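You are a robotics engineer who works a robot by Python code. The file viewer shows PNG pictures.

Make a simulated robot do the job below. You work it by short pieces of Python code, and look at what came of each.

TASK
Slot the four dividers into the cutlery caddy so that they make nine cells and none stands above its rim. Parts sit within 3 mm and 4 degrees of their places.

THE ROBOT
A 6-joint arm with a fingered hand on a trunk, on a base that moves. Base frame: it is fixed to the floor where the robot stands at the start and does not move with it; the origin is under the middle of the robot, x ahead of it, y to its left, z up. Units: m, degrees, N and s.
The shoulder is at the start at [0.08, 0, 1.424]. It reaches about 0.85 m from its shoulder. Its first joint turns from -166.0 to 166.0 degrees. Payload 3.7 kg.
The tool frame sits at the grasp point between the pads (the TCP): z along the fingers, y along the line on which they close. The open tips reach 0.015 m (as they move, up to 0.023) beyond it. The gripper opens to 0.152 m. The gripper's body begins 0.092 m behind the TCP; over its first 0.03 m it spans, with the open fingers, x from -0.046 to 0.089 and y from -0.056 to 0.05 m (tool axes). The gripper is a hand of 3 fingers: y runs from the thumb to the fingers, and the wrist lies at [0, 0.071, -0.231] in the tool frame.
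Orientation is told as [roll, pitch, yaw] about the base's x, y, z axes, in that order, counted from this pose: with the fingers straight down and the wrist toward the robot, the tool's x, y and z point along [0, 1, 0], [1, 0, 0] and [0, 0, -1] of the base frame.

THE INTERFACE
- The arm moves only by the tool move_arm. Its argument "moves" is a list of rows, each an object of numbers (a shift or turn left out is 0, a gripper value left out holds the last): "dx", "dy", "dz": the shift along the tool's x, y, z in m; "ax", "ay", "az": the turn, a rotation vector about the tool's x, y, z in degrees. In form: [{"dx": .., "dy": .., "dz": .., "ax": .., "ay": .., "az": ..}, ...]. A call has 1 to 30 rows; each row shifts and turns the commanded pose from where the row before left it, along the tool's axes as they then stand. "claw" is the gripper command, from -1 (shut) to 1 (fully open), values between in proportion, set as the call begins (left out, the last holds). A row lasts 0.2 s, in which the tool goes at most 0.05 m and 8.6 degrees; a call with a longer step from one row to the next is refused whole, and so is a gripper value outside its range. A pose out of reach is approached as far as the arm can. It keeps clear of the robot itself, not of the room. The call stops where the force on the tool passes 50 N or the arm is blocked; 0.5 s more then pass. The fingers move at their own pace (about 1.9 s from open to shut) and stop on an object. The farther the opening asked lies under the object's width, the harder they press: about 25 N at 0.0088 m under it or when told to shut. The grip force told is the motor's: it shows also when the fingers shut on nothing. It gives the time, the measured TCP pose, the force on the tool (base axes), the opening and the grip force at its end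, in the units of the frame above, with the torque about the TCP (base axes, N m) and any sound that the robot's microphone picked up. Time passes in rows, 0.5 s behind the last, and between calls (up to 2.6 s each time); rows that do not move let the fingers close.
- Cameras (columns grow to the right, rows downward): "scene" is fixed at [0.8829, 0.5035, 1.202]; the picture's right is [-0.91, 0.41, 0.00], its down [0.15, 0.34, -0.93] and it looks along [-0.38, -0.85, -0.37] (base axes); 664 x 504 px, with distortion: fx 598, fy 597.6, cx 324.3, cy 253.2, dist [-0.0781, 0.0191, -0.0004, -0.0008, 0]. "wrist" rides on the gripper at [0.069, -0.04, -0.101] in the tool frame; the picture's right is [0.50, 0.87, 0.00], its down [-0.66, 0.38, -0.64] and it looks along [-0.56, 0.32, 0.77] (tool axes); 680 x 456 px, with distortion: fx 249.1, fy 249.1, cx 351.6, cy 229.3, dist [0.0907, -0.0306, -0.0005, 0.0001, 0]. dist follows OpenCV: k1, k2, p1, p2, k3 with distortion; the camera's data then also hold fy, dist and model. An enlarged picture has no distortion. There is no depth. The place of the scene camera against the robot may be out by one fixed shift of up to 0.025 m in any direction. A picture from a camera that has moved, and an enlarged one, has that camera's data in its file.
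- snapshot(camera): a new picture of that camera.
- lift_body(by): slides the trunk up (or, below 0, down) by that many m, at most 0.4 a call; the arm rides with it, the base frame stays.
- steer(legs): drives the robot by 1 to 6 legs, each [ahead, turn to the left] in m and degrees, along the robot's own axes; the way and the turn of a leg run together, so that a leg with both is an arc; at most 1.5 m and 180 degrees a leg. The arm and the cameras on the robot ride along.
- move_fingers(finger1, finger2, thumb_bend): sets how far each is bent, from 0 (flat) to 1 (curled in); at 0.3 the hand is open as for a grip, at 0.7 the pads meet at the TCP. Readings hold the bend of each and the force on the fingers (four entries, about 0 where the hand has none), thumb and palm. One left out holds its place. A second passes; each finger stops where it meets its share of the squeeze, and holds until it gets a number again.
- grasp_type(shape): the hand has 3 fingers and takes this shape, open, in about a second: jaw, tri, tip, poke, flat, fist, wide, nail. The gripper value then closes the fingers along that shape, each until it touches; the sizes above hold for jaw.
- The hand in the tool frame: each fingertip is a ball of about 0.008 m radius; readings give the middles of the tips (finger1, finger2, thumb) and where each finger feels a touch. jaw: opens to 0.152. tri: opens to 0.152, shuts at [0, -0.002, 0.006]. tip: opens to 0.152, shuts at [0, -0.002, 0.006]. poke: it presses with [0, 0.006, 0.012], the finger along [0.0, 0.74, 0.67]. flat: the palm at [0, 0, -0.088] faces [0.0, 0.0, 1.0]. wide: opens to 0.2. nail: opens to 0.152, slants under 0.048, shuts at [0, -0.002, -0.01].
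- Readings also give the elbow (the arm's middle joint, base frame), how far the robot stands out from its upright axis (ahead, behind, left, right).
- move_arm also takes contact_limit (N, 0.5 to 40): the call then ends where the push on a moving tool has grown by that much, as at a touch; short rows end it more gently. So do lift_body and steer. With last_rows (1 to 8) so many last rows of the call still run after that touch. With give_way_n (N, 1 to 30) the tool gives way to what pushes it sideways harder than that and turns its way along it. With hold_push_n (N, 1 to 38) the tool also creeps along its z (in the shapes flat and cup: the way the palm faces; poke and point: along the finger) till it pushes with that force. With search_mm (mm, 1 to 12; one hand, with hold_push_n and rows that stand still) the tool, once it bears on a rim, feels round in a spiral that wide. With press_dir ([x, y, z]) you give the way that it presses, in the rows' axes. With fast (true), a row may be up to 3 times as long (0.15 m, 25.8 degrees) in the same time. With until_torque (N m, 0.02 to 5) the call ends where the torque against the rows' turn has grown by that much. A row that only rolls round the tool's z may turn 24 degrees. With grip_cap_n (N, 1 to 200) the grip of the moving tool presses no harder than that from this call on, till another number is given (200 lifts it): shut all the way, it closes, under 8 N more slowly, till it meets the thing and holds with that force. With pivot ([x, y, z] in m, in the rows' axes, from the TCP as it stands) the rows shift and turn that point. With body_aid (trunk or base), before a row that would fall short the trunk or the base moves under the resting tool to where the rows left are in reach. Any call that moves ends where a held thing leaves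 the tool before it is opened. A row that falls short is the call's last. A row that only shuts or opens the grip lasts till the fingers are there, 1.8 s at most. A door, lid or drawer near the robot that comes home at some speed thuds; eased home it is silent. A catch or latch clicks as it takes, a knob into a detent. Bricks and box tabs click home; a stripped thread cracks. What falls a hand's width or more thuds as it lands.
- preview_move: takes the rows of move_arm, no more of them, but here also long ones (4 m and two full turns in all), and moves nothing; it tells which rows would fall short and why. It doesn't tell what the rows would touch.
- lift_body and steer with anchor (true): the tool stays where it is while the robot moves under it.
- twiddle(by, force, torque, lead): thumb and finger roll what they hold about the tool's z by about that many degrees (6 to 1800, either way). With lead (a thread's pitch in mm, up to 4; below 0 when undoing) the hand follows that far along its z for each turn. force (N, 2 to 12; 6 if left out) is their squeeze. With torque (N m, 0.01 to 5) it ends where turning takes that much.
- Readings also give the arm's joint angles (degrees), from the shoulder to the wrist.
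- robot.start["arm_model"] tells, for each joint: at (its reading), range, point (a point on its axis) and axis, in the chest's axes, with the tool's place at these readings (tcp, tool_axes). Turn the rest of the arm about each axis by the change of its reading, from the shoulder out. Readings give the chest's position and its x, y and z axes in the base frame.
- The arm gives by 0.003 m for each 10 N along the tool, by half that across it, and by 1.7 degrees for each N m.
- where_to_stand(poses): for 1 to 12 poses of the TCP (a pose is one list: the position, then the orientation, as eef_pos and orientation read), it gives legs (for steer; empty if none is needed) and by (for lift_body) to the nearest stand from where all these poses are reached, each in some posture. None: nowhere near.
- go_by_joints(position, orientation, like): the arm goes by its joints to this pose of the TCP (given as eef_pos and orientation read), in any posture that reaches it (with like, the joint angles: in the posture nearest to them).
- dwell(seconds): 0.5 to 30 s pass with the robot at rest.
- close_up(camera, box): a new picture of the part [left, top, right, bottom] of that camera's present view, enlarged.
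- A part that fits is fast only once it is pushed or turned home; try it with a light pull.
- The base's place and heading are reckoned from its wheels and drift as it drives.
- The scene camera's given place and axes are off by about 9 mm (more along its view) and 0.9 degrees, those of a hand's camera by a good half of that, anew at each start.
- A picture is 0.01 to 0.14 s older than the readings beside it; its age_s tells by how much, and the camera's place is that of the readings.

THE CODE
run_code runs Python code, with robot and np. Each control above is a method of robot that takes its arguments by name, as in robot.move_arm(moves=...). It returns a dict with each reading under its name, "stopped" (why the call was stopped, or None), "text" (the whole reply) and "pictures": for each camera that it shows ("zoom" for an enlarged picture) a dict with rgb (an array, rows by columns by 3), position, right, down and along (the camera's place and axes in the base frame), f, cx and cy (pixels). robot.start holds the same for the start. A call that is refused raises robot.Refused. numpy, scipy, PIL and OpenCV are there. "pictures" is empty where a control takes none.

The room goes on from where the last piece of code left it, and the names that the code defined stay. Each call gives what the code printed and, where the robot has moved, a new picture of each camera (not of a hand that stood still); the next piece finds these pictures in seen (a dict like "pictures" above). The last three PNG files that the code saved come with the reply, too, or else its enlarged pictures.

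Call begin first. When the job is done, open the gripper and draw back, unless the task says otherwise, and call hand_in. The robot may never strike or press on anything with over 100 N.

Request:
begin()

```text
The code runs in /workdir/runs/start0.
time_s: 0.0
eef_pos: [0.4263, -0.0542, 0.7985]
orientation: [0.1, 0.0, 0.1]
contact_force: [0.3, -0.2, -0.2]
wrist_torque: [-0.03, 0.02, -0.01]
gripper_width: 0.1517
grasp_force: 0.0
shape: jaw
bend: [0.3, 0.3, 0.3]
finger forces: [0.1, 0.1, 0.0, 0.0, 0.1, 0.0]
fingertips: [[0.0725, 0.0428, 0.0061], [-0.0732, 0.0421, 0.0063], [0.0005, -0.0837, 0.0054]]
joint angles: [7.5, 24.9, 0.0, 50.3, -5.3, -114.9, -8.0]
elbow: [0.2549, -0.0212, 1.1335]
trunk travel left (down, up): [-0.785, 0.055]
robot x, y, heading: [-0.0022, -0.0001, -0.2]
stands out: [0.55, 0.268, 0.304, 0.304]
chest position: [-0.0011, 0.0005, 1.424]
chest axes: [[1.0, 0.0, 0.0], [0.0, 1.0, 0.0], [0.0, 0.0, 1.0]]
at 0 s; pictures: scene, wrist
```

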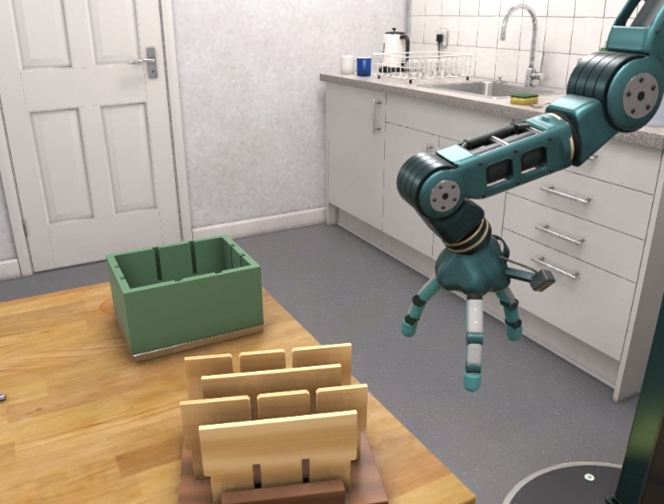

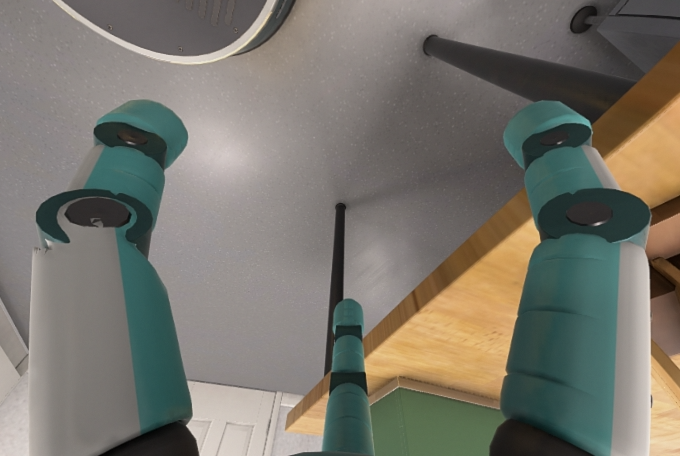

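```python
import json
print({k:v for k,v in robot.start.items() if k not in ('pictures','text')})
for k,v in robot.start['pictures'].items():
    print(k,{a:b for a,b in v.items() if a!='rgb'})
r=robot.close_up(camera='scene',box=[90,215,290,375])
print({a:b for a,b in r['pictures']['zoom'].items() if a!='rgb'})
r2=robot.close_up(camera='scene',box=[160,324,400,504])
```

```text
{'stopped': None, 'time_s': 0.0, 'eef_pos': [0.4263, -0.0542, 0.7985], 'orientation': [0.1, 0.0, 0.1], 'contact_force': [0.3, -0.2, -0.2], 'wrist_torque': [-0.03, 0.02, -0.01], 'gripper_width': 0.1517, 'grasp_force': 0.0, 'shape': 'jaw', 'bend': [0.3, 0.3, 0.3], 'finger forces': [0.1, 0.1, 0.0, 0.0, 0.1, 0.0], 'fingertips': [[0.0725, 0.0428, 0.0061], [-0.0732, 0.0421, 0.0063], [0.0005, -0.0837, 0.0054]], 'joint angles': [7.5, 24.9, 0.0, 50.3, -5.3, -114.9, -8.0], 'elbow': [0.2549, -0.0212, 1.1335], 'trunk travel left (down, up)': [-0.785, 0.055], 'robot x, y, heading': [-0.0022, -0.0001, -0.2], 'stands out': [0.55, 0.268, 0.304, 0.304], 'chest position': [-0.0011, 0.0005, 1.424], 'chest axes': [[1.0, 0.0, 0.0], [0.0, 1.0, 0.0], [0.0, 0.0, 1.0]], 'arm_model': {'at': [7.49, 24.9, 0.0, 50.3, -5.27, -114.86, -7.96], 'range': [[-164.0, 164.0], [-66.0, 124.0], [0.0, 0.0], [2.0, 147.0], [-164.0, 164.0], [-115.0, 55.0], [-172.0, 172.0]], 'point': [[0.08, 0.0, 0.0983], [0.08, 0.0, 0.0001], [0.1227, -0.0056, -0.0928], [0.254, -0.0228, -0.2947], [0.3254, -0.0322, -0.35], [0.496, -0.0547, -0.3955], [0.451, -0.0546, -0.4491]], 'axis': [[0.0, 0.0, -1.0], [-0.1303, -0.9915, 0.0], [0.0, 0.0, 0.0], [-0.1303, -0.9915, 0.0], [0.9586, -0.126, -0.2553], [-0.1065, -0.9903, 0.0888], [-0.6425, 0.0004, -0.7662]], 'slides': [False, False, False, False, False, False, False], 'tcp': [0.4253, -0.0546, -0.6261], 'tool_axes':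 [[0.0004, 1.0, 0.0001], [1.0, -0.0004, 0.0003], [0.0003, 0.0001, -1.0]]}}
scene {'position': array([0.8829, 0.5035, 1.202 ]), 'right': array([-0.9114,  0.4116,  0.    ]), 'down': array([ 0.1541,  0.3412, -0.9273]), 'along': array([-0.3816, -0.8451, -0.3744]), 'f': 598.0, 'cx': 324.3, 'cy': 253.2, 'fy': 597.6, 'dist': array([-0.0781,  0.0191, -0.0004, -0.0008,  0.    ]), 'model': 'radial', 'age_s': 0.105}
wrist {'position': array([0.3866, 0.0149, 0.8986]), 'right': array([0.8662, 0.4997, 0.0022]), 'down': array([ 0.3808, -0.663 ,  0.6445]), 'along': array([ 0.3235, -0.5573, -0.7646]), 'f': 249.1, 'cx': 351.6, 'cy': 229.3, 'fy': 249.1, 'dist': array([ 0.0907, -0.0306, -0.0005,  0.0001,  0.    ]), 'model': 'radial', 'age_s': 0.102}
{'position': array([0.8829, 0.5035, 1.202 ]), 'right': array([-0.9114,  0.4116,  0.    ]), 'down': array([ 0.1541,  0.3412, -0.9273]), 'along': array([-0.3816, -0.8451, -0.3744]), 'f': 1857.4, 'cx': 754.2, 'cy': 119.9, 'age_s': 0.105}
at 0 s; pictures: 002_zoom.png, 003_zoom.png
```

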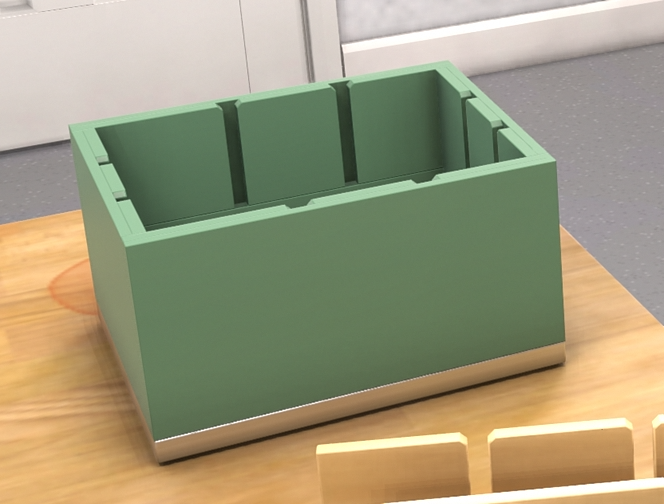

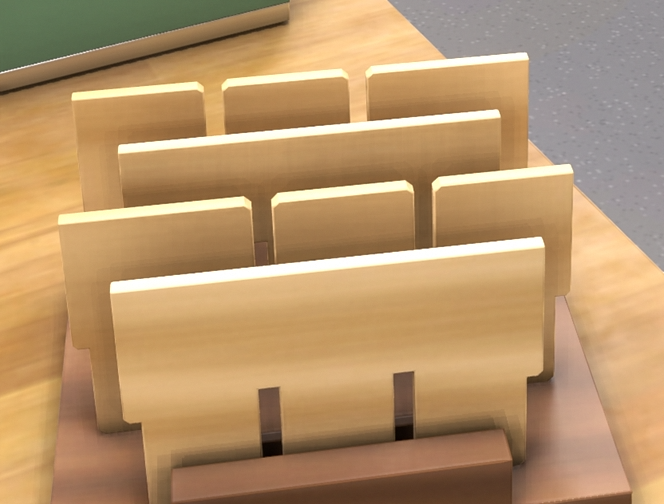

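```python
import cv2
from scipy.spatial.transform import Rotation as Rot
from PIL import Image, ImageDraw
R0=np.array([[0,1,0],[1,0,0],[0,0,-1.]]).T
def Rof(o): return Rot.from_euler('xyz',o,degrees=True).as_matrix()@R0
def oof(R): return Rot.from_matrix(R@R0.T).as_euler('xyz',degrees=True)
S={'last':robot.start}
def show(r,keys=('stopped','time_s','eef_pos','orientation','contact_force','wrist_torque','gripper_width','grasp_force','joint angles')):
    print({k:r.get(k) for k in keys})
def upd(r):
    S['last']=r; return r
def cur():
    r=S['last']; return np.array(r['eef_pos']),Rof(r['orientation'])
def rows_to(p0,Ra,p1,Rb,step=0.04,astep=7.5,n=None):
    rv=Rot.from_matrix(Ra.T@Rb).as_rotvec()
    d=np.array(p1)-p0
    if n is None: n=int(max(1,np.ceil(np.linalg.norm(d)/step-1e-9),np.ceil(np.degrees(np.linalg.norm(rv))/astep-1e-9)))
    rows=[];R=Ra.copy()
    for i in range(n):
        dl=R.T@d/n; a=np.degrees(rv)/n
        rows.append(dict(dx=float(dl[0]),dy=float(dl[1]),dz=float(dl[2]),ax=float(a[0]),ay=float(a[1]),az=float(a[2])))
        R=R@Rot.from_rotvec(rv/n).as_matrix()
    return rows
def ray(pic,uv):
    uv=np.array(uv,float).reshape(-1,2)
    K=np.array([[pic['f'],0,pic['cx']],[0,pic.get('fy',pic['f']),pic['cy']],[0,0,1]])
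    if 'dist' in pic: n=cv2.undistortPointsIter(uv.reshape(-1,1,2),K,np.array(pic['dist']),None,None,(3,50,1e-9)).reshape(-1,2)
    else: n=(uv-[pic['cx'],pic['cy']])/pic['f']
    d=n[:,:1]*pic['right']+n[:,1:]*pic['down']+pic['along']
    return d
def onz(pic,uv,z):
    d=ray(pic,uv); t=(z-pic['position'][2])/d[:,2]
    return pic['position']+d*t[:,None]
def proj(pic,P):
    P=np.array(P,float).reshape(-1,3)-pic['position']
    c=np.stack([P@pic['right'],P@pic['down'],P@pic['along']],1)
    x=c[:,0]/c[:,2];y=c[:,1]/c[:,2]
    if 'dist' in pic:
        k1,k2,p1,p2,k3=pic['dist'];r2=x*x+y*y;g=1+k1*r2+k2*r2**2+k3*r2**3
        x,y=x*g+2*p1*x*y+p2*(r2+2*x*x),y*g+p1*(r2+2*y*y)+2*p2*x*y
    return np.stack([x*pic['f']+pic['cx'],y*pic.get('fy',pic['f'])+pic['cy']],1)
Z0=r['pictures']['zoom'];Z1=r2['pictures']['zoom']
for z in (0.80,0.83,0.86):
    print(z,onz(Z0,[(69,125),(451,61),(556,160),(126,246)],z).round(3))
    print(onz(Z1,[(72,93),(528,54),(111,283),(544,238)],z).round(3))
p,R=cur()
for tgt,o in [([0.5,-0.05,1.0],[0,0,0]),([0.68,0.0,1.0],[0,0,0]),([0.68,0.0,1.0],[0,0,90]),([0.68,0.0,1.0],[0,0,-90]),([0.72,-0.3,0.85],[0,0,0]),([0.72,-0.3,0.85],[0,0,90]),([0.72,-0.3,0.85],[0,0,-90]),([0.72,-0.3,0.85],[0,0,179])]:
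    rr=robot.preview_move(moves=rows_to(p,R,tgt,Rof(o),n=6))
    print(tgt,o,rr['text'])
```

```text
0.8 [[ 0.835 -0.559  0.8  ]
 [ 0.606 -0.572  0.8  ]
 [ 0.596 -0.395  0.8  ]
 [ 0.825 -0.38   0.8  ]]
[[ 0.778 -0.157  0.8  ]
 [ 0.571 -0.102  0.8  ]
 [ 0.793 -0.015  0.8  ]
 [ 0.629  0.029  0.8  ]]
0.83 [[ 0.839 -0.479  0.83 ]
 [ 0.627 -0.492  0.83 ]
 [ 0.618 -0.328  0.83 ]
 [ 0.829 -0.314  0.83 ]]
[[ 0.786 -0.108  0.83 ]
 [ 0.594 -0.056  0.83 ]
 [ 0.8    0.024  0.83 ]
 [ 0.648  0.064  0.83 ]]
0.86 [[ 0.842 -0.4    0.86 ]
 [ 0.647 -0.412  0.86 ]
 [ 0.639 -0.261  0.86 ]
 [ 0.834 -0.248  0.86 ]]
[[ 0.794 -0.058  0.86 ]
 [ 0.618 -0.011  0.86 ]
 [ 0.807  0.062  0.86 ]
 [ 0.667  0.099  0.86 ]]
[0.5, -0.05, 1.0] [0, 0, 0] would fall short: row 1, 2, 3, 4, 5, 6 (row 1: joint 5 at its end (1 is at the shoulder); short by 0.034 m and 0.0 degrees; no clear posture reaches the last pose from here; with body_aid the robot looks for a place from which the rows are in reach)
fingertips at the last pose, as now bent (base frame): [[0.541, 0.023, 0.994], [0.541, -0.123, 0.994], [0.415, -0.05, 0.994]]
[0.68, 0.0, 1.0] [0, 0, 0] would fall short: row 1, 3, 4, 5, 6 (row 1: joint 5 at its end (1 is at the shoulder); short by 0.037 m and 0.0 degrees; no clear posture reaches the last pose from here; with body_aid the robot looks for a place from which the rows are in reach)
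fingertips at the last pose, as now bent (base frame): [[0.721, 0.072, 0.994], [0.721, -0.074, 0.994], [0.595, -0.001, 0.994]]
[0.68, 0.0, 1.0] [0, 0, 90] would fall short: row 4, 5, 6 (row 4: the arm is stretched; short by 0.011 m and 3.0 degrees; the last pose is in reach with the trunk moved by -0.15 m; with body_aid the robot looks for a place from which the rows are in reach)
fingertips at the last pose, as now bent (base frame): [[0.606, 0.042, 0.994], [0.752, 0.041, 0.994], [0.679, -0.085, 0.994]]
[0.68, 0.0, 1.0] [0, 0, -90] would fall short: row 1, 4, 5, 6 (row 1: joint 5 at its end (1 is at the shoulder); short by 0.037 m and 11.0 degrees; the last pose is in reach with the trunk moved by -0.15 m; with body_aid the robot looks for a place from which the rows are in reach)
fingertips at the last pose, as now bent (base frame): [[0.752, -0.043, 0.994], [0.606, -0.042, 0.994], [0.679, 0.083, 0.994]]
[0.72, -0.3, 0.85] [0, 0, 0] would fall short: row 1, 2, 3, 4, 5, 6 (row 1: the arm is stretched; short by 0.008 m and 0.0 degrees; no clear posture reaches the last pose from here; it does with the base 0.6 m ahead and 0.0 to the left; with body_aid the robot looks for a place from which the rows are in reach)
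fingertips at the last pose, as now bent (base frame): [[0.761, -0.228, 0.844], [0.76, -0.374, 0.844], [0.634, -0.301, 0.844]]
[0.72, -0.3, 0.85] [0, 0, 90] would fall short: row 2, 3, 4, 5, 6 (row 2: the arm is stretched; short by 0.064 m and 14.0 degrees; no clear posture reaches the last pose from here; it does with the base 0.2 m ahead and 0.0 to the left and the trunk moved by -0.15; with body_aid the robot looks for a place from which the rows are in reach)
fingertips at the last pose, as now bent (base frame): [[0.646, -0.259, 0.844], [0.792, -0.259, 0.844], [0.718, -0.385, 0.844]]
[0.72, -0.3, 0.85] [0, 0, -90] would fall short: row 1, 2, 3, 4, 5, 6 (row 1: the arm is stretched; short by 0.01 m and 2.0 degrees; no clear posture reaches the last pose from here; with body_aid the robot looks for a place from which the rows are in reach)
fingertips at the last pose, as now bent (base frame): [[0.791, -0.343, 0.844], [0.645, -0.343, 0.844], [0.719, -0.217, 0.844]]
[0.72, -0.3, 0.85] [0, 0, 179] would fall short: row 2, 3, 4, 5, 6 (row 2: the arm is stretched; short by 0.026 m and 11.0 degrees; no clear posture reaches the last pose from here; it does with the base 0.1 m ahead and 0.0 to the left and the trunk moved by -0.3; with body_aid the robot looks for a place from which the rows are in reach)
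fingertips at the last pose, as now bent (base frame): [[0.675, -0.373, 0.844], [0.678, -0.227, 0.844], [0.803, -0.302, 0.844]]
at 0 s; pictures: scene, wrist
```

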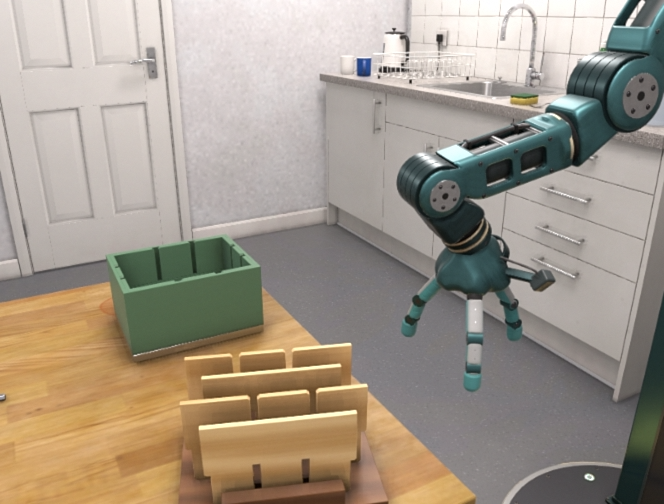

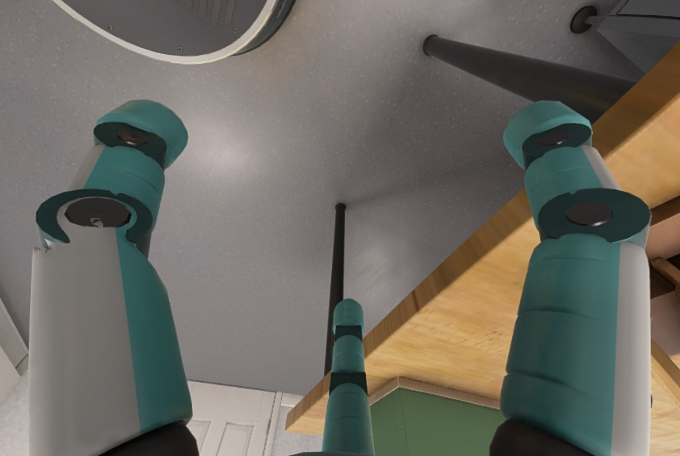

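```python
from scipy.optimize import least_squares
AM=robot.start['arm_model']
q0=np.array(AM['at']);PT=np.array(AM['point']);AX=np.array(AM['axis']);RG=np.array(AM['range'])
T0=np.array(AM['tcp']);RT0=np.array(AM['tool_axes']).T
IDX=[0,1,3,4,5,6]
def fk(q,pts=False):
    R=np.eye(3);t=np.zeros(3);P=[]
    for i in IDX:
        P.append(R@PT[i]+t)
        Ri=Rot.from_rotvec(AX[i]/np.linalg.norm(AX[i])*np.radians(q[i]-q0[i])).as_matrix()
        t=t+R@(PT[i]-Ri@PT[i]);R=R@Ri
    if pts: return R@T0+t,R@RT0,np.array(P)
    return R@T0+t,R@RT0
def ik(p,R,seed):
    def f(x):
        q=np.zeros(7);q[IDX]=x
        a,b=fk(q)
        return np.r_[(a-p)*3,Rot.from_matrix(b@R.T).as_rotvec()]
    x0=np.clip(np.array(seed)[IDX],RG[IDX,0]+.01,RG[IDX,1]-.01)
    s=least_squares(f,x0,bounds=(RG[IDX,0],RG[IDX,1]),x_scale=50,max_nfev=60)
    q=np.zeros(7);q[IDX]=s.x
    return q,np.linalg.norm(s.fun)
def allik(p,R):
    sols=[]
    for j5 in (-70,30):
      for j4 in (-110,0,110):
        for j6 in (-120,0,120):
            q,e=ik(p,R,[-np.degrees(np.arctan2(p[1],p[0]-.08)),40,0,60,j4,j5,j6])
            if e<2e-3 and not any(np.abs(q-s).max()<2 for s in sols): sols.append(q)
    return sols
print(fk(q0,True))
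import time
t=time.time()
for cz in (1.424,1.27,1.15):
  for pp in ([0.56,0.15],[0.56,-0.2]):
    for yaw in (0,90,-90,180):
        s=allik(np.array([pp[0],pp[1],0.87-cz]),Rof([0,0,yaw]))
        print(cz,pp,yaw,[np.round(x[IDX]).astype(int).tolist() for x in s])
print(time.time()-t)
W=robot.start['pictures']['wrist']
for z in (0.72,0.75): print(onz(W,[(680,100),(560,210),(400,335),(288,420)],z).round(3))
print(onz(W,[(430,45),(340,206),(585,20)],0).round(3))
```

```text
(array([ 0.4253, -0.0546, -0.6261]), array([[ 4.e-04,  1.e+00,  3.e-04],
       [ 1.e+00, -4.e-04,  1.e-04],
       [ 1.e-04,  3.e-04, -1.e+00]]), array([[ 8.000e-02,  0.000e+00,  9.830e-02],
       [ 8.000e-02,  0.000e+00,  1.000e-04],
       [ 2.540e-01, -2.280e-02, -2.947e-01],
       [ 3.254e-01, -3.220e-02, -3.500e-01],
       [ 4.960e-01, -5.470e-02, -3.955e-01],
       [ 4.510e-01, -5.460e-02, -4.491e-01]]))
1.424 [0.56, 0.15] 0 []
1.424 [0.56, 0.15] 90 []
1.424 [0.56, 0.15] -90 [[-9, 37, 45, 40, -78, 92]]
1.424 [0.56, 0.15] 180 [[-20, 24, 67, -16, -55, -155]]
1.424 [0.56, -0.2] 0 []
1.424 [0.56, -0.2] 90 [[15, 40, 38, -41, -72, -94]]
1.424 [0.56, -0.2] -90 []
1.424 [0.56, -0.2] 180 [[26, 29, 60, -159, 53, -33], [26, 29, 60, 21, -54, 147]]
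1.27 [0.56, 0.15] 0 []
1.27 [0.56, 0.15] 90 []
1.27 [0.56, 0.15] -90 [[-9, 37, 78, 41, -104, 114]]
1.27 [0.56, 0.15] 180 [[-20, 29, 94, -13, -85, -163]]
1.27 [0.56, -0.2] 0 []
1.27 [0.56, -0.2] 90 [[15, 39, 74, -39, -99, -116]]
1.27 [0.56, -0.2] -90 []
1.27 [0.56, -0.2] 180 [[26, 32, 88, 17, -83, 157]]
1.15 [0.56, 0.15] 0 []
1.15 [0.56, 0.15] 90 []
1.15 [0.56, 0.15] -90 []
1.15 [0.56, 0.15] 180 [[-20, 41, 102, -13, -104, -168]]
1.15 [0.56, -0.2] 0 []
1.15 [0.56, -0.2] 90 [[15, 49, 83, -42, -113, -129]]
1.15 [0.56, -0.2] -90 []
1.15 [0.56, -0.2] 180 [[26, 43, 96, 17, -102, 163]]
16.46507215499878
[[ 0.588  0.079  0.72 ]
 [ 0.604 -0.009  0.72 ]
 [ 0.62  -0.251  0.72 ]
 [ 0.626 -0.699  0.72 ]]
[[ 0.554  0.068  0.75 ]
 [ 0.568 -0.005  0.75 ]
 [ 0.581 -0.207  0.75 ]
 [ 0.586 -0.579  0.75 ]]
[[ 0.618  0.061 -0.   ]
 [ 0.656 -0.55   0.   ]
 [ 0.942  0.3    0.   ]]
at 0 s; pictures: none, as the robot has not moved
```

```python
poses=[([0.72,0.06,0.84],-105),([0.72,0.06,1.0],-105),([0.69,-0.09,0.84],-105),([0.69,-0.09,1.0],-105),
([0.73,-0.33,0.83],-86.5),([0.73,-0.33,1.0],-86.5),([0.73,-0.42,0.83],-86.5),([0.73,-0.42,1.0],-86.5),
([0.69,-0.37,0.83],-176.5),([0.69,-0.37,1.0],-176.5),([0.77,-0.37,0.83],-176.5),([0.77,-0.37,1.0],-176.5)]
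for bx in (0.2,0.25):
 for by in (-0.2,-0.28):
  for cz in (1.36,1.42,1.47):
    out=[];es=[]
    for p_,yw in poses:
        q,e=ik(np.array(p_)-[bx,by,cz],Rof([0,0,yw]),[0,30,0,70,30,-80,120]);out.append(q[IDX]);es.append(e)
    out=np.array(out)
    print(bx,by,cz,out.min(0).round(),out.max(0).round(),np.round(es,2))
```

```text
0.2 -0.2 1.36 [ -24.   14.   14.   16. -115.   49.] [ 33.  66. 111.  41. -59. 159.] [0.   0.   0.   0.   0.   0.2  0.02 0.12 0.   0.   0.   0.  ]
0.2 -0.2 1.42 [ -24.   15.   14.   17. -115.   45.] [ 32.  53. 105.  40. -45. 156.] [0.   0.   0.   0.   0.02 0.1  0.1  0.05 0.   0.   0.   0.  ]
0.2 -0.2 1.47 [ -24.   16.   14.   17. -115.   43.] [ 33.  48.  99.  50. -24. 154.] [0.01 0.   0.   0.   0.09 0.   0.18 0.   0.   0.   0.01 0.  ]
0.2 -0.28 1.36 [ -33.    9.   42.   10. -115.   65.] [ 25.  56. 118.  45. -60. 168.] [0.   0.   0.   0.   0.   0.18 0.   0.2  0.   0.   0.   0.  ]
0.2 -0.28 1.42 [ -33.    9.   14.   10. -115.   51.] [ 25.  49. 112.  43. -39. 166.] [0.01 0.   0.   0.   0.   0.07 0.02 0.1  0.   0.   0.   0.  ]
0.2 -0.28 1.47 [ -33.   11.   14.   11. -115.   48.] [ 25.  45. 105.  48. -31. 164.] [0.09 0.   0.   0.   0.04 0.   0.1  0.   0.   0.   0.   0.  ]
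0.25 -0.2 1.36 [ -27.    7.    2.   18. -115.   53.] [ 36.  75. 122.  43. -65. 159.] [0.   0.   0.   0.01 0.   0.32 0.   0.22 0.   0.   0.   0.  ]
0.25 -0.2 1.42 [ -27.    7.   14.   18. -115.   43.] [ 36.  53. 115.  41. -53. 156.] [0.   0.   0.   0.   0.   0.2  0.02 0.16 0.   0.   0.   0.  ]
0.25 -0.2 1.47 [ -27.    9.   14.   19. -115.   40.] [ 36.  44. 109.  39. -40. 153.] [0.   0.   0.   0.   0.01 0.1  0.1  0.08 0.   0.   0.   0.  ]
0.25 -0.28 1.36 [ -36.    1.   62.   11. -115.   68.] [ 28.  43. 129.  47. -64. 168.] [0.   0.   0.   0.   0.   0.26 0.   0.32 0.   0.   0.   0.  ]
0.25 -0.28 1.42 [ -36.    1.   48.   11. -115.   59.] [ 28.  34. 122.  44. -52. 165.] [0.   0.   0.   0.   0.   0.15 0.   0.21 0.   0.   0.   0.  ]
0.25 -0.28 1.47 [ -36.    2.   14.   12. -115.   46.] [ 27.  43. 115.  48. -33. 163.] [0.01 0.   0.   0.   0.   0.05 0.01 0.1  0.   0.   0.   0.  ]
at 0 s; pictures: none, as the robot has not moved
```

```python
def move(p1,o1=None,step=0.04,astep=7.5,n=None,quiet=False,**kw):
    p,R=cur()
    Rb=R if o1 is None else (Rof(o1) if np.ndim(o1)==1 else o1)
    rows=rows_to(p,R,p1,Rb,step,astep,n)
    r=upd(robot.move_arm(moves=rows,**kw))
    if not quiet: show(r)
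    return r
def prev(p1,o1,n=8):
    p,R=cur()
    return robot.preview_move(moves=rows_to(p,R,p1,Rof(o1),n=n))['text']
print(prev([0.42,-0.05,0.80],[0,0,-100],14))
r=move([0.42,-0.05,0.80],[0,0,-110])
print(r['text'])
print(prev([0.46,-0.05,0.95],[0,0,-130],8))
```

```text
every row is in reach
fingertips at the last pose, as now bent (base frame): [[0.484, -0.105, 0.794], [0.34, -0.079, 0.794], [0.434, 0.032, 0.793]]
{'stopped': None, 'time_s': 3.5, 'eef_pos': [0.4181, -0.0513, 0.7991], 'orientation': [-0.1, -0.2, -110.4], 'contact_force': [-0.5, -0.1, 0.5], 'wrist_torque': [0.02, -0.01, 0.03], 'gripper_width': 0.1517, 'grasp_force': 0.1, 'joint angles': [20.4, 7.2, 0.0, 77.4, 40.0, -85.9, 86.7]}
time_s: 3.5
eef_pos: [0.4181, -0.0513, 0.7991]
orientation: [-0.1, -0.2, -110.4]
contact_force: [-0.5, -0.1, 0.5]
wrist_torque: [0.02, -0.01, 0.03]
gripper_width: 0.1517
grasp_force: 0.1
shape: jaw
bend: [0.3, 0.3, 0.3]
finger forces: [0.0, 0.0, 0.1, 0.0, 0.0, 0.0]
fingertips: [[0.0725, 0.0428, 0.0061], [-0.0732, 0.0421, 0.0063], [0.0005, -0.0837, 0.0054]]
joint angles: [20.4, 7.2, 0.0, 77.4, 40.0, -85.9, 86.7]
elbow: [0.1514, -0.0273, 1.0916]
joints allow a turn about the tool's z of: [70.0, -80.0]
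trunk travel left (down, up): [-0.785, 0.055]
robot x, y, heading: [-0.0022, -0.0001, -0.2]
stands out: [0.527, 0.268, 0.304, 0.304]
chest position: [-0.0012, 0.0006, 1.424]
chest axes: [[1.0, 0.0, 0.0001], [0.0, 1.0, 0.0], [-0.0001, 0.0, 1.0]]
every row is in reach
fingertips at the last pose, as now bent (base frame): [[0.489, -0.128, 0.945], [0.377, -0.035, 0.945], [0.514, 0.015, 0.945]]
at 4 s; pictures: scene, wrist
```

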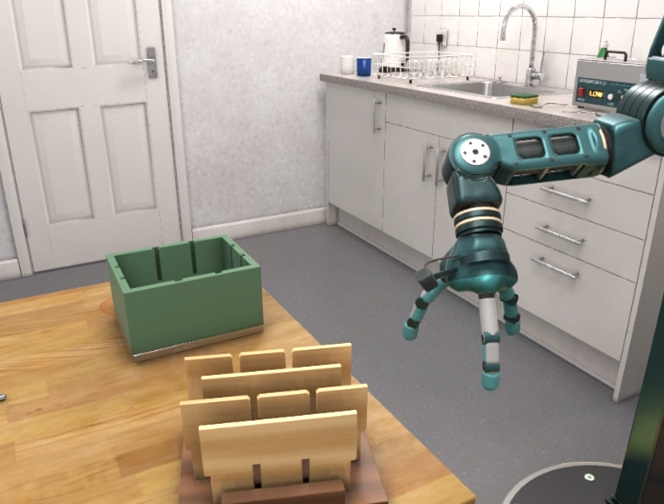

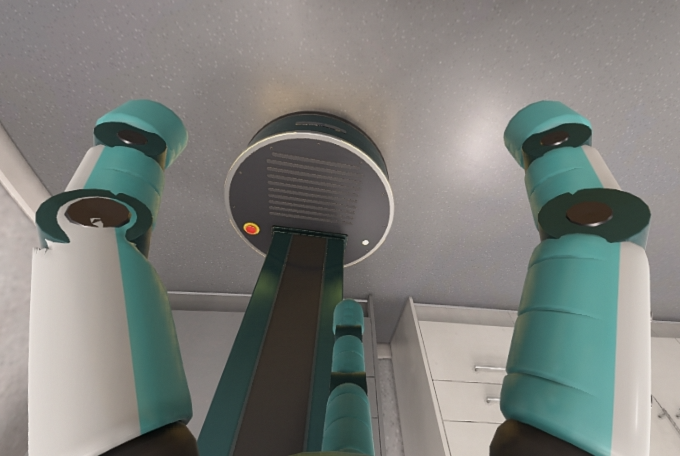

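```python
r=move([0.46,-0.05,0.95],[0,0,-140])
r=upd(robot.lift_body(by=0.05));show(r)
r=upd(robot.steer(legs=[[0,-54],[0.358,0],[0,54]]));print(r['text'])
```

```text
{'stopped': None, 'time_s': 4.8, 'eef_pos': [0.4582, -0.0485, 0.9501], 'orientation': [0.0, 0.3, -139.9], 'contact_force': [-0.1, -0.3, -0.8], 'wrist_torque': [0.0, 0.01, 0.01], 'gripper_width': 0.1517, 'grasp_force': 0.0, 'joint angles': [16.3, 9.0, 0.0, 108.2, 32.7, -91.7, 132.0]}
{'stopped': None, 'time_s': 5.9, 'eef_pos': [0.46, -0.048, 1.0006], 'orientation': [0.0, 0.3, -139.6], 'contact_force': [0.5, -0.3, -0.2], 'wrist_torque': [0.0, 0.03, -0.02], 'gripper_width': 0.1517, 'grasp_force': 0.1, 'joint angles': [16.3, 9.1, 0.0, 108.2, 32.7, -91.9, 131.9]}
time_s: 13.0
eef_pos: [0.6739, -0.3198, 1.0006]
orientation: [0.1, 0.4, -137.4]
contact_force: [-0.4, -0.3, 0.7]
wrist_torque: [0.0, 0.03, 0.0]
gripper_width: 0.1517
grasp_force: 0.0
shape: jaw
bend: [0.3, 0.3, 0.3]
finger forces: [0.0, 0.0, 0.0, 0.0, 0.1, 0.1]
fingertips: [[0.0725, 0.0428, 0.0061], [-0.0732, 0.0421, 0.0063], [0.0005, -0.0837, 0.0054]]
joint angles: [16.4, 9.2, 0.0, 108.3, 32.8, -92.1, 132.0]
elbow: [0.38, -0.3057, 1.1423]
trunk travel left (down, up): [-0.833, 0.007]
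robot x, y, heading: [0.2119, -0.2868, 2.1]
stands out: [0.563, 0.268, 0.304, 0.304]
chest position: [0.2126, -0.2869, 1.4723]
chest axes: [[0.9993, 0.0369, -0.0001], [-0.0369, 0.9993, 0.0], [0.0001, 0.0, 1.0]]
at 13 s; pictures: scene, wrist
```

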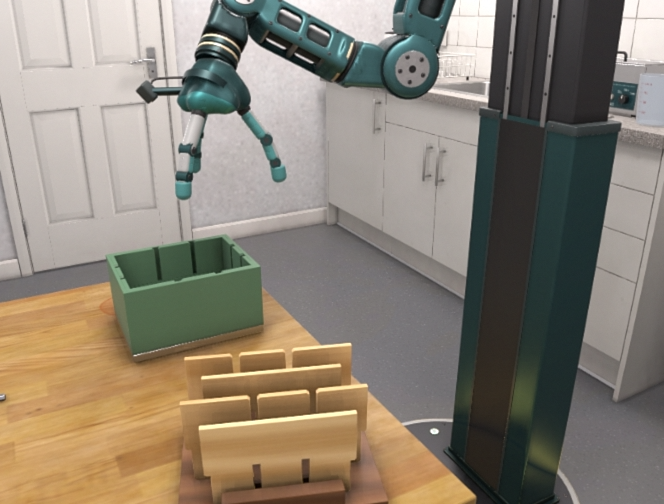

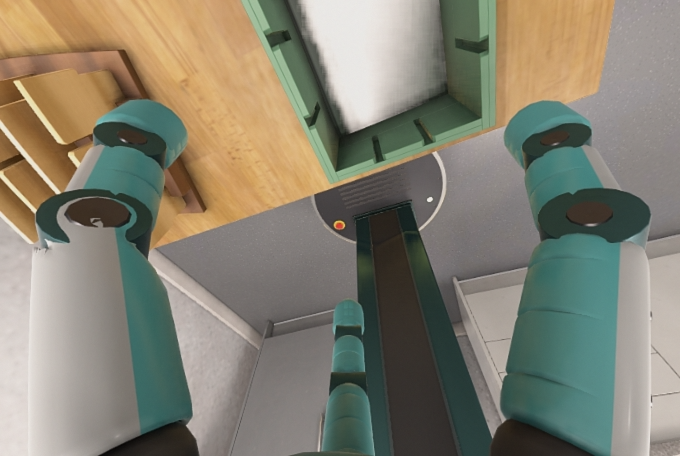

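```python
V={}
def snap(name,cam='wrist'):
    r=robot.snapshot(camera=cam); V[name]=r['pictures'][cam]
    V[name]['tcp']=cur(); return V[name]
def save(pic,fn,scale=2,box=None,pts=None,lines=None):
    im=Image.fromarray(np.asarray(pic['rgb']).astype(np.uint8))
    if box is None: box=(0,0,im.width,im.height)
    im=im.crop(box).resize((int((box[2]-box[0])*scale),int((box[3]-box[1])*scale)),Image.BICUBIC)
    d=ImageDraw.Draw(im)
    f=lambda u:((u[0]+.5-box[0])*scale-.5,(u[1]+.5-box[1])*scale-.5)
    if pts is not None:
        for u in pts:
            x,y=f(u);d.ellipse([x-2,y-2,x+2,y+2],outline=(255,0,0))
    if lines is not None:
        for L in lines: d.line([f(u) for u in L],fill=(255,0,255),width=1)
    im.save(fn)
snap('c0')
print(prev([0.80,-0.33,0.96],[0,0,-150]))
r=move([0.80,-0.33,0.96],[0,0,-150]);snap('c1')
save(V['c1'],'c1.png')
```

```text
every row is in reach
fingertips at the last pose, as now bent (base frame): [[0.8, -0.414, 0.955], [0.727, -0.287, 0.955], [0.872, -0.288, 0.955]]
{'stopped': None, 'time_s': 14.4, 'eef_pos': [0.7992, -0.3325, 0.9619], 'orientation': [0.0, 0.0, -149.9], 'contact_force': [0.1, 0.3, -0.1], 'wrist_torque': [-0.01, -0.03, -0.01], 'gripper_width': 0.1517, 'grasp_force': 0.1, 'joint angles': [12.7, 27.6, 0.0, 71.3, 26.8, -68.6, 136.2]}
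at 14 s; pictures: scene, wrist, c1.png
```

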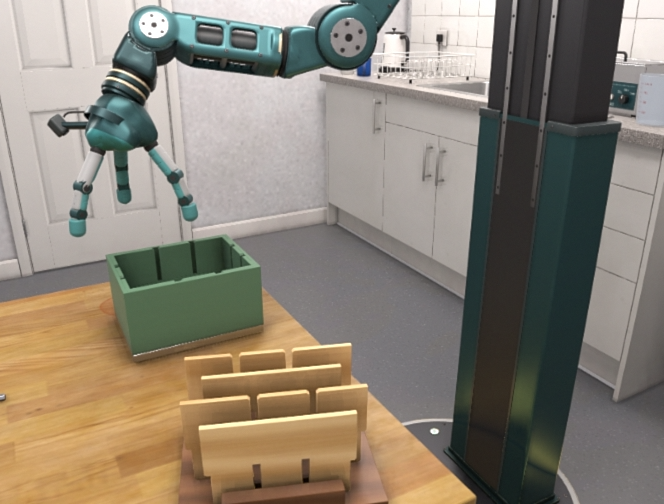

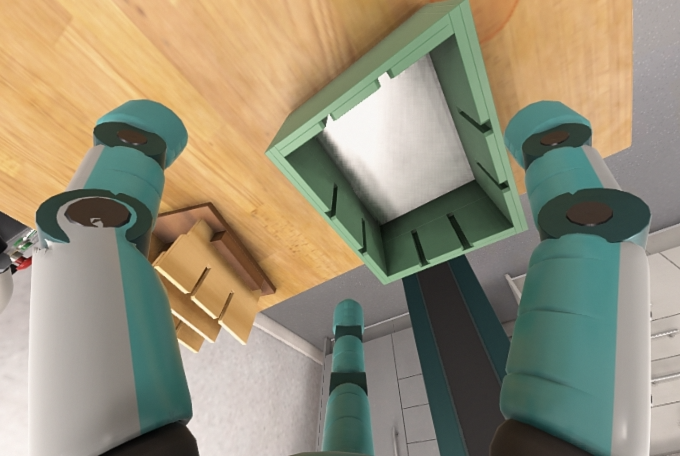

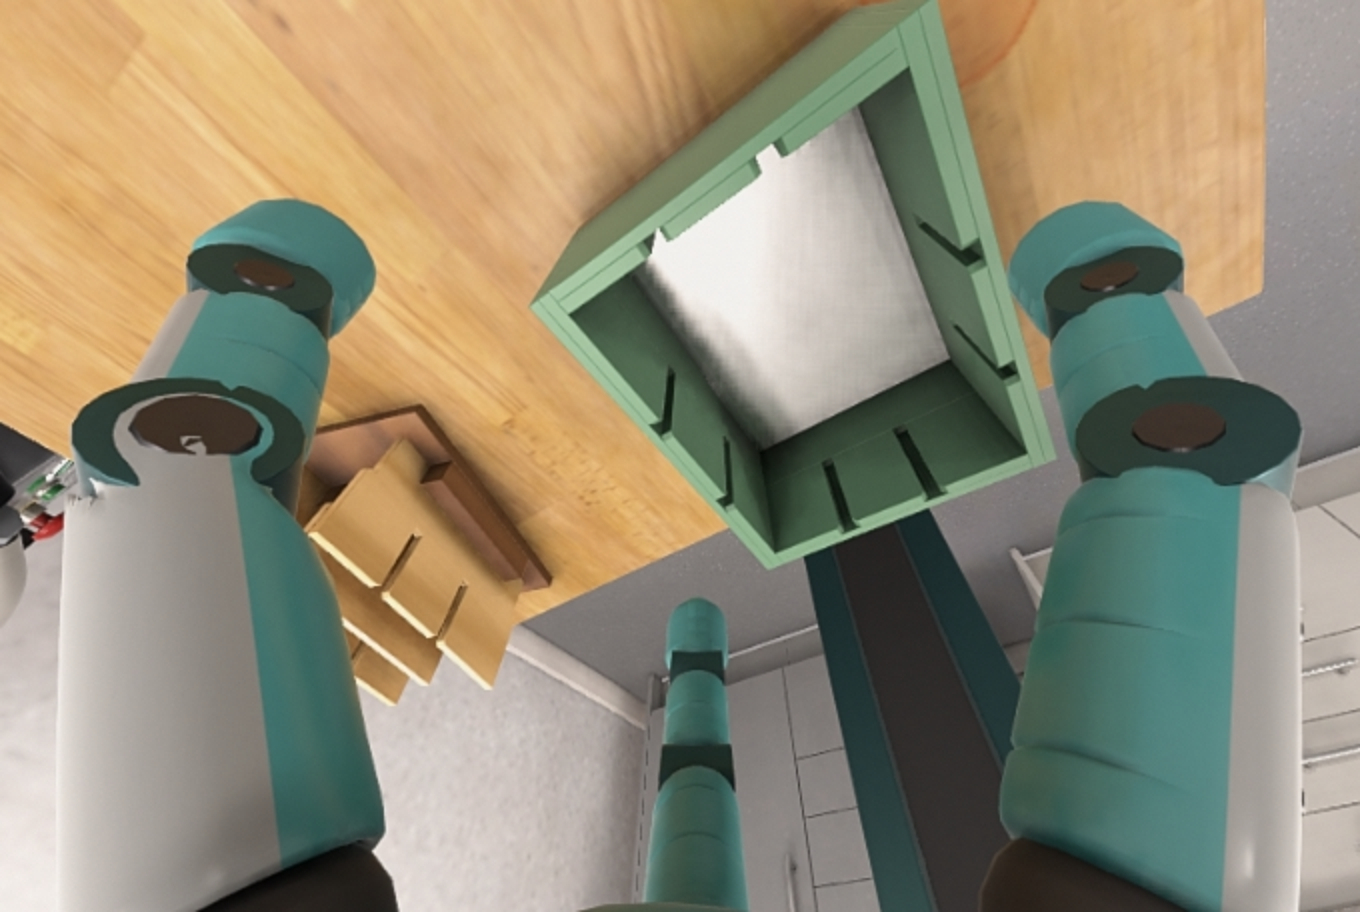

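```python
def zoom(name,box,cam='wrist'):
    r=robot.close_up(camera=cam,box=[int(b) for b in box]); V[name]=r['pictures']['zoom'];V[name]['tcp']=cur(); return V[name]
zoom('c1z',[230,0,560,300])
for nm,p_,o_ in [('c2',[0.74,-0.28,0.96],[0,0,-95]),('c3',[0.80,-0.42,0.96],[0,0,-178])]:
    t=prev(p_,o_,10);print(t)
    if t.startswith('every'):
        move(p_,o_);snap(nm);save(V[nm],nm+'.png')
```

```text
every row is in reach
fingertips at the last pose, as now bent (base frame): [[0.81, -0.326, 0.953], [0.664, -0.312, 0.953], [0.748, -0.193, 0.953]]
{'stopped': None, 'time_s': 16.5, 'eef_pos': [0.7406, -0.276, 0.9592], 'orientation': [0.2, 0.0, -95.2], 'contact_force': [0.2, -0.1, 0.6], 'wrist_torque': [0.02, -0.01, -0.02], 'gripper_width': 0.1517, 'grasp_force': 0.1, 'joint angles': [10.1, 25.9, 0.0, 73.7, 40.6, -99.0, 93.9]}
every row is in reach
fingertips at the last pose, as now bent (base frame): [[0.76, -0.495, 0.954], [0.755, -0.349, 0.954], [0.884, -0.418, 0.954]]
{'stopped': None, 'time_s': 19.5, 'eef_pos': [0.7993, -0.4214, 0.9594], 'orientation': [-0.2, -0.1, -178.1], 'contact_force': [0.1, 0.2, -0.2], 'wrist_torque': [0.0, 0.02, 0.01], 'gripper_width': 0.1517, 'grasp_force': 0.0, 'joint angles': [19.9, 28.6, 0.0, 69.1, 14.5, -60.4, 157.6]}
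at 19 s; pictures: scene, wrist, c2.png, c3.png
```

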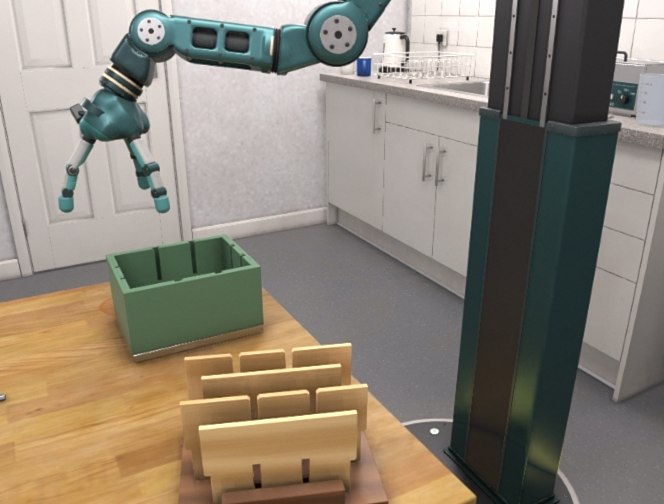

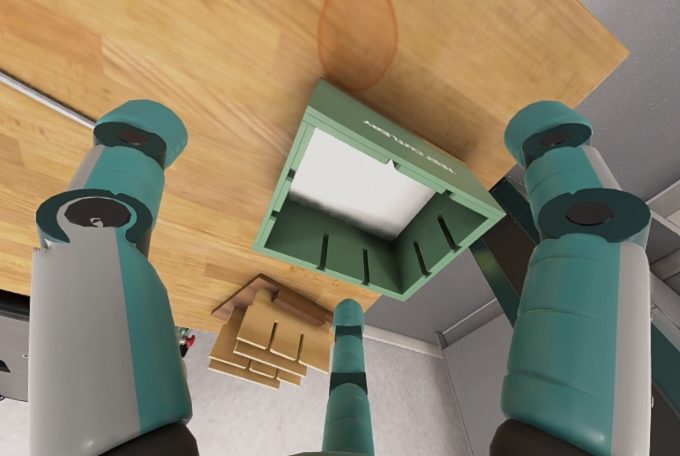

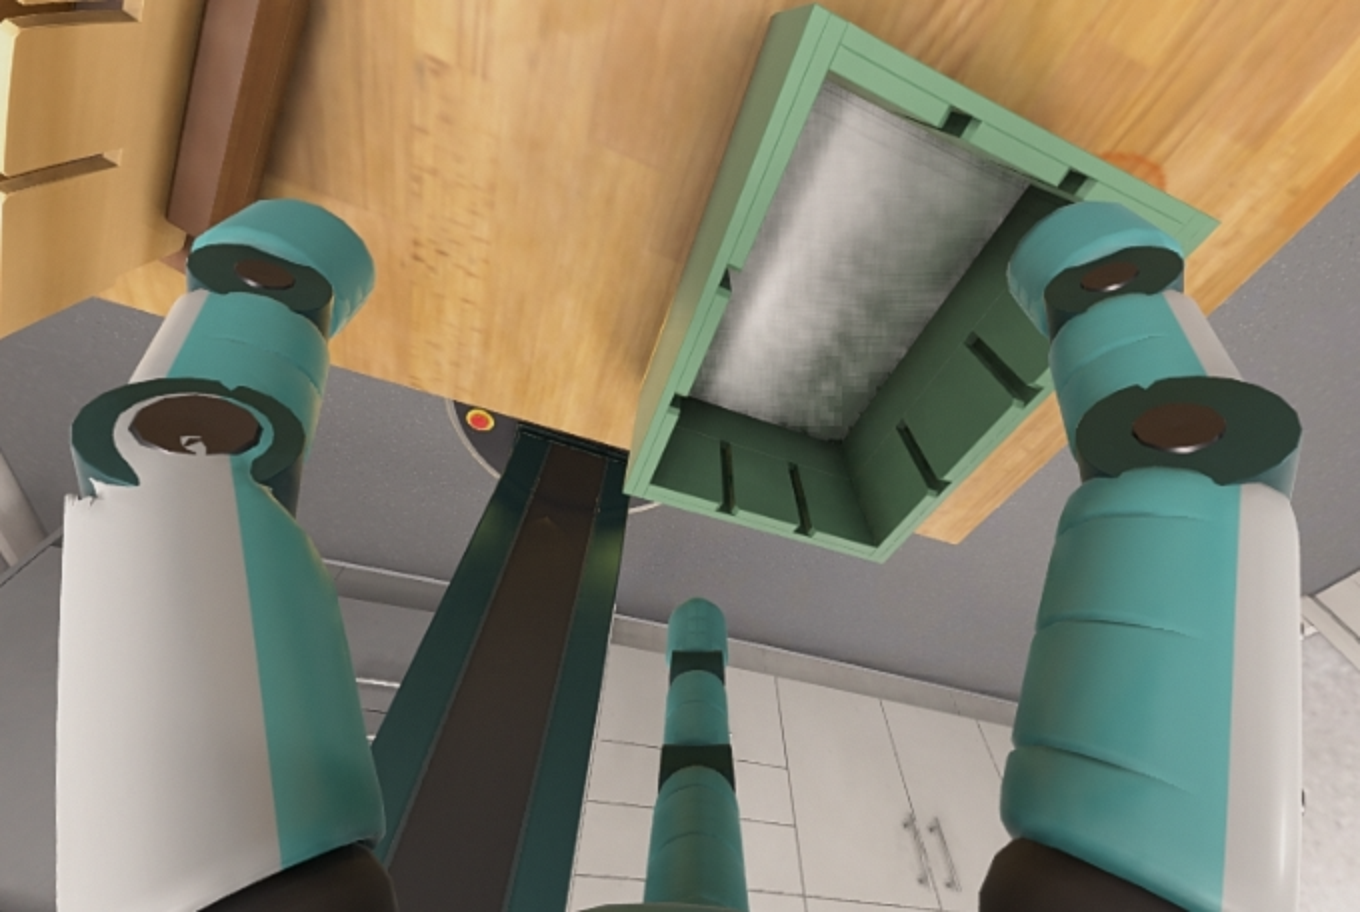

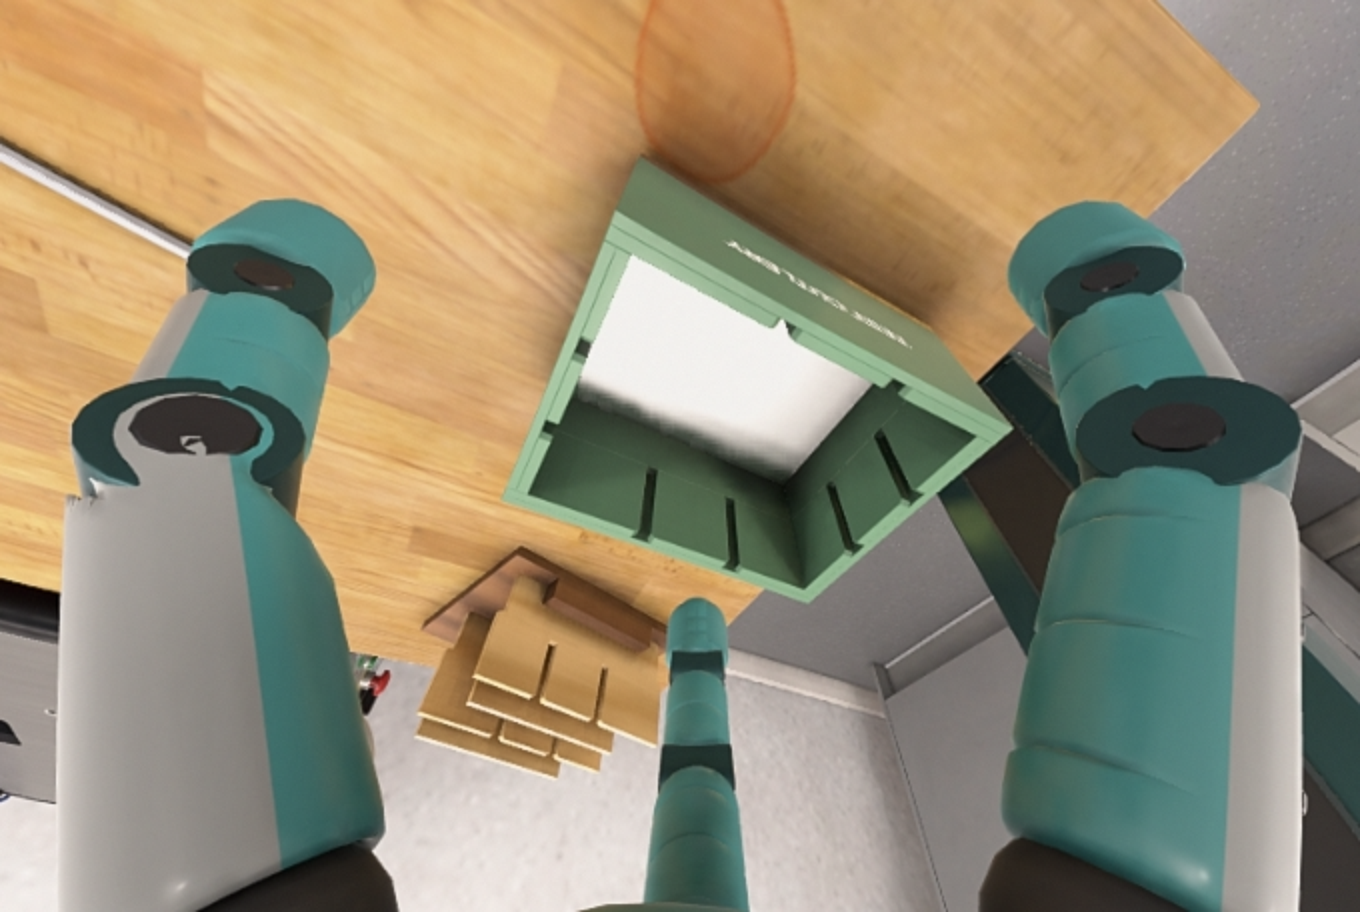

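```python
def tri(obs):
    A=np.zeros((3,3));b=np.zeros(3)
    for nm,uv in obs:
        d=ray(V[nm],uv)[0];d/=np.linalg.norm(d);M=np.eye(3)-np.outer(d,d);A+=M;b+=M@V[nm]['position']
    P=np.linalg.solve(A,b)
    return P,[np.round(proj(V[nm],P)[0]-uv,1).tolist() for nm,uv in obs]
h=lambda x,y:((x+.5)/2-.5,(y+.5)/2-.5)
OBS={'A':[('c1',h(530,305)),('c2',h(815,4)),('c3',h(503,499))],
'B':[('c2',h(1221,222)),('c3',h(616,211))],
'C':[('c1',h(1056,458)),('c2',h(882,563)),('c3',h(1012,428)),('c0',(495,126))],
'D':[('c1',h(768,569)),('c2',h(624,492)),('c3',h(807,602)),('c0',(331,183))]}
for k,o in OBS.items(): print(k,*tri(o))
print(tri([('c2',h(773,12)),('c1',h(578,232))]))
for nm in ('c0','c1','c2','c3'):
    p,R=V[nm]['tcp'];print(nm,R.T@(V[nm]['position']-p),R.T@V[nm]['along'],R.T@V[nm]['right'])
```

```text
A [ 0.83088251 -0.26760283  0.86436454] [[0.4, 2.0], [2.5, -6.2], [1.7, -0.4]]
B [ 0.84009031 -0.42976252  0.86183398] [[3.2, -3.2], [2.9, 1.5]]
C [ 0.63639207 -0.44200172  0.862263  ] [[0.5, 0.9], [0.4, -1.7], [1.5, 0.8], [-0.4, -0.0]]
D [ 0.629544   -0.2799939   0.86590038] [[0.5, 0.4], [1.1, -1.2], [0.8, 0.2], [-1.6, 0.6]]
(array([ 0.82901508, -0.26662716,  0.75752796]), [[0.2, -2.4], [1.2, 0.9]])
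c0 [ 0.06817686 -0.03978576 -0.10000585] [-0.55795206  0.32140055  0.76500224] [ 0.49806962  0.86718956 -0.00098483]
c1 [ 0.06919771 -0.04160729 -0.0995    ] [-0.55705009  0.32009818  0.7663    ] [0.49967318 0.86619688 0.0013    ]
c2 [ 0.06815413 -0.04161682 -0.0992627 ] [-0.55742939  0.32140152  0.76555887] [5.00150492e-01 8.66034426e-01 5.45854347e-04]
c3 [ 0.06942734 -0.04023359 -0.10061333] [-0.55974326  0.32130149  0.76382046] [0.49997101 0.8660471  0.00206633]
at 19 s; pictures: none, as the robot has not moved
```

```python
CMD={'p':cur()[0],'R':cur()[1]};LOG=[]
def resync():
    CMD['p'],CMD['R']=cur()
def go(p1,o1=None,step=0.04,astep=7.5,n=None,quiet=False,check=True,tail=0,**kw):
    Rb=CMD['R'] if o1 is None else (Rof(o1) if np.ndim(o1)==1 else o1)
    rows=rows_to(CMD['p'],CMD['R'],p1,Rb,step,astep,n)+[dict(dx=0.0)]*tail
    if check:
        t=robot.preview_move(moves=rows)['text']
        if not t.startswith('every'): print('NOT MOVED',t); return None
    r=upd(robot.move_arm(moves=rows,**kw))
    CMD['p']=np.array(p1,float);CMD['R']=Rb
    p,R=cur();dp=(p-CMD['p'])*1000;dr=np.degrees(Rot.from_matrix(R@Rb.T).as_rotvec())
    LOG.append((dp,dr))
    if not quiet: print('t',r['time_s'],r['stopped'],'pos',r['eef_pos'],r['orientation'],'d',dp.round(1),dr.round(2),'F',r['contact_force'],'T',r['wrist_torque'],'w',r['gripper_width'],r['grasp_force'])
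    if r['stopped']: resync()
    return r
_snap=snap
def snap(name,cam='wrist'):
    v=_snap(name,cam);v['cmd']=(CMD['p'].copy(),CMD['R'].copy());return v
for nm,p_,o_ in [('c4',[0.76,-0.36,0.96],[0,-20,-150]),('c5',[0.80,-0.28,0.97],[0,0,-120]),('c6',[0.74,-0.33,0.96],[15,-25,-110]),('c7',[0.74,-0.24,0.96],[0,0,-80]),('c8',[0.80,-0.18,0.96],[0,0,-165]),('r1',[0.78,-0.08,0.97],[0,0,-150]),('r2',[0.76,0.0,0.97],[0,0,-120]),('r3',[0.72,0.06,0.97],[0,0,-90]),('r4',[0.70,0.02,0.97],[15,-20,-100])]:
    r=go(p_,o_)
    if r: snap(nm);print(r['chest position'],r['joint angles'])
ims=[V[k]['rgb'] for k in ('c4','c5','c6','c7','c8','r1','r2','r3','r4') if k in V]
while len(ims)%3: ims.append(ims[0]*0)
Image.fromarray(np.vstack([np.hstack(ims[i:i+3]) for i in range(0,len(ims),3)]).astype(np.uint8)).save('m.png')
```

```text
t 20.8 None pos [0.761, -0.3587, 0.9589] [0.4, -20.6, -149.9] d [ 1.   1.3 -1.1] [-0.63  0.33  0.24] F [0.2, 0.6, 0.3] T [0.0, 0.02, 0.06] w 0.1517 0.0
[0.2133, -0.287, 1.4723] [10.1, 34.1, 0.0, 61.5, 11.9, -80.1, 141.3]
t 22.3 None pos [0.8015, -0.278, 0.9709] [0.1, -0.2, -119.9] d [1.5 2.  0.9] [-0.22  0.01  0.1 ] F [0.5, -0.5, 0.0] T [-0.02, -0.05, -0.01] w 0.1517 0.0
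[0.2133, -0.2879, 1.4731] [8.6, 32.5, 0.0, 64.6, 36.4, -80.9, 112.7]
t 23.7 None pos [0.7393, -0.3273, 0.9613] [15.0, -25.2, -110.1] d [-0.7  2.7  1.3] [-0.19  0.07 -0.1 ] F [-0.7, 0.4, 0.4] T [-0.03, -0.01, -0.02] w 0.1517 0.1
[0.2122, -0.2864, 1.4727] [1.4, 18.1, 0.0, 86.7, 10.3, -88.3, 103.8]
t 25.3 None pos [0.741, -0.2384, 0.9593] [-0.2, -0.3, -79.8] d [ 1.   1.6 -0.7] [-0.33  0.14  0.2 ] F [0.1, -0.3, 0.2] T [0.02, 0.01, -0.03] w 0.1517 0.0
[0.2138, -0.2864, 1.4736] [4.9, 29.1, 0.0, 68.5, 39.9, -104.2, 85.0]
t 28.0 None pos [0.8, -0.1805, 0.9591] [-0.1, -0.4, -162.8] d [ 0.  -0.5 -0.9] [-0.01  0.41  2.2 ] F [-0.5, 0.3, -0.4] T [-0.01, 0.0, 0.0] w 0.1517 0.1
[0.2134, -0.2861, 1.4736] [-8.5, 26.6, 0.0, 72.6, 5.0, -59.8, 172.4]
t 29.2 None pos [0.7767, -0.0809, 0.9682] [-0.2, -0.1, -147.8] d [-3.3 -0.9 -1.8] [0.12 0.19 2.2 ] F [-0.3, 0.1, -0.7] T [-0.01, -0.03, -0.01] w 0.1517 0.0
[0.2133, -0.2866, 1.4736] [-19.1, 27.9, 0.0, 72.4, 8.2, -61.1, 167.7]
t 30.6 None pos [0.7525, -0.0028, 0.9696] [0.3, 0.1, -117.9] d [-7.5 -2.8 -0.4] [-0.06 -0.31  2.1 ] F [0.4, 0.4, 1.3] T [-0.02, 0.02, 0.02] w 0.1517 0.1
[0.2123, -0.2874, 1.4724] [-25.1, 32.9, 0.0, 63.6, 24.1, -63.9, 140.7]
t 31.8 None pos [0.7108, 0.0559, 0.97] [0.2, 0.0, -87.7] d [-9.2 -4.1  0. ] [ 0.  -0.2  2.3] F [0.2, 0.3, 0.4] T [0.0, -0.02, 0.02] w 0.1517 0.0
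[0.2125, -0.286, 1.4735] [-30.6, 37.4, 0.0, 55.4, 35.2, -73.2, 115.7]
t 33.1 None pos [0.6926, 0.015, 0.9712] [14.9, -19.7, -98.0] d [-7.4 -5.   1.2] [0.31 0.05 1.97] F [-0.7, 0.1, -0.4] T [0.0, 0.0, 0.0] w 0.1517 0.1
[0.212, -0.2863, 1.4735] [-40.6, 30.1, 0.0, 69.3, 4.2, -75.8, 132.9]
at 33 s; pictures: scene, wrist
```

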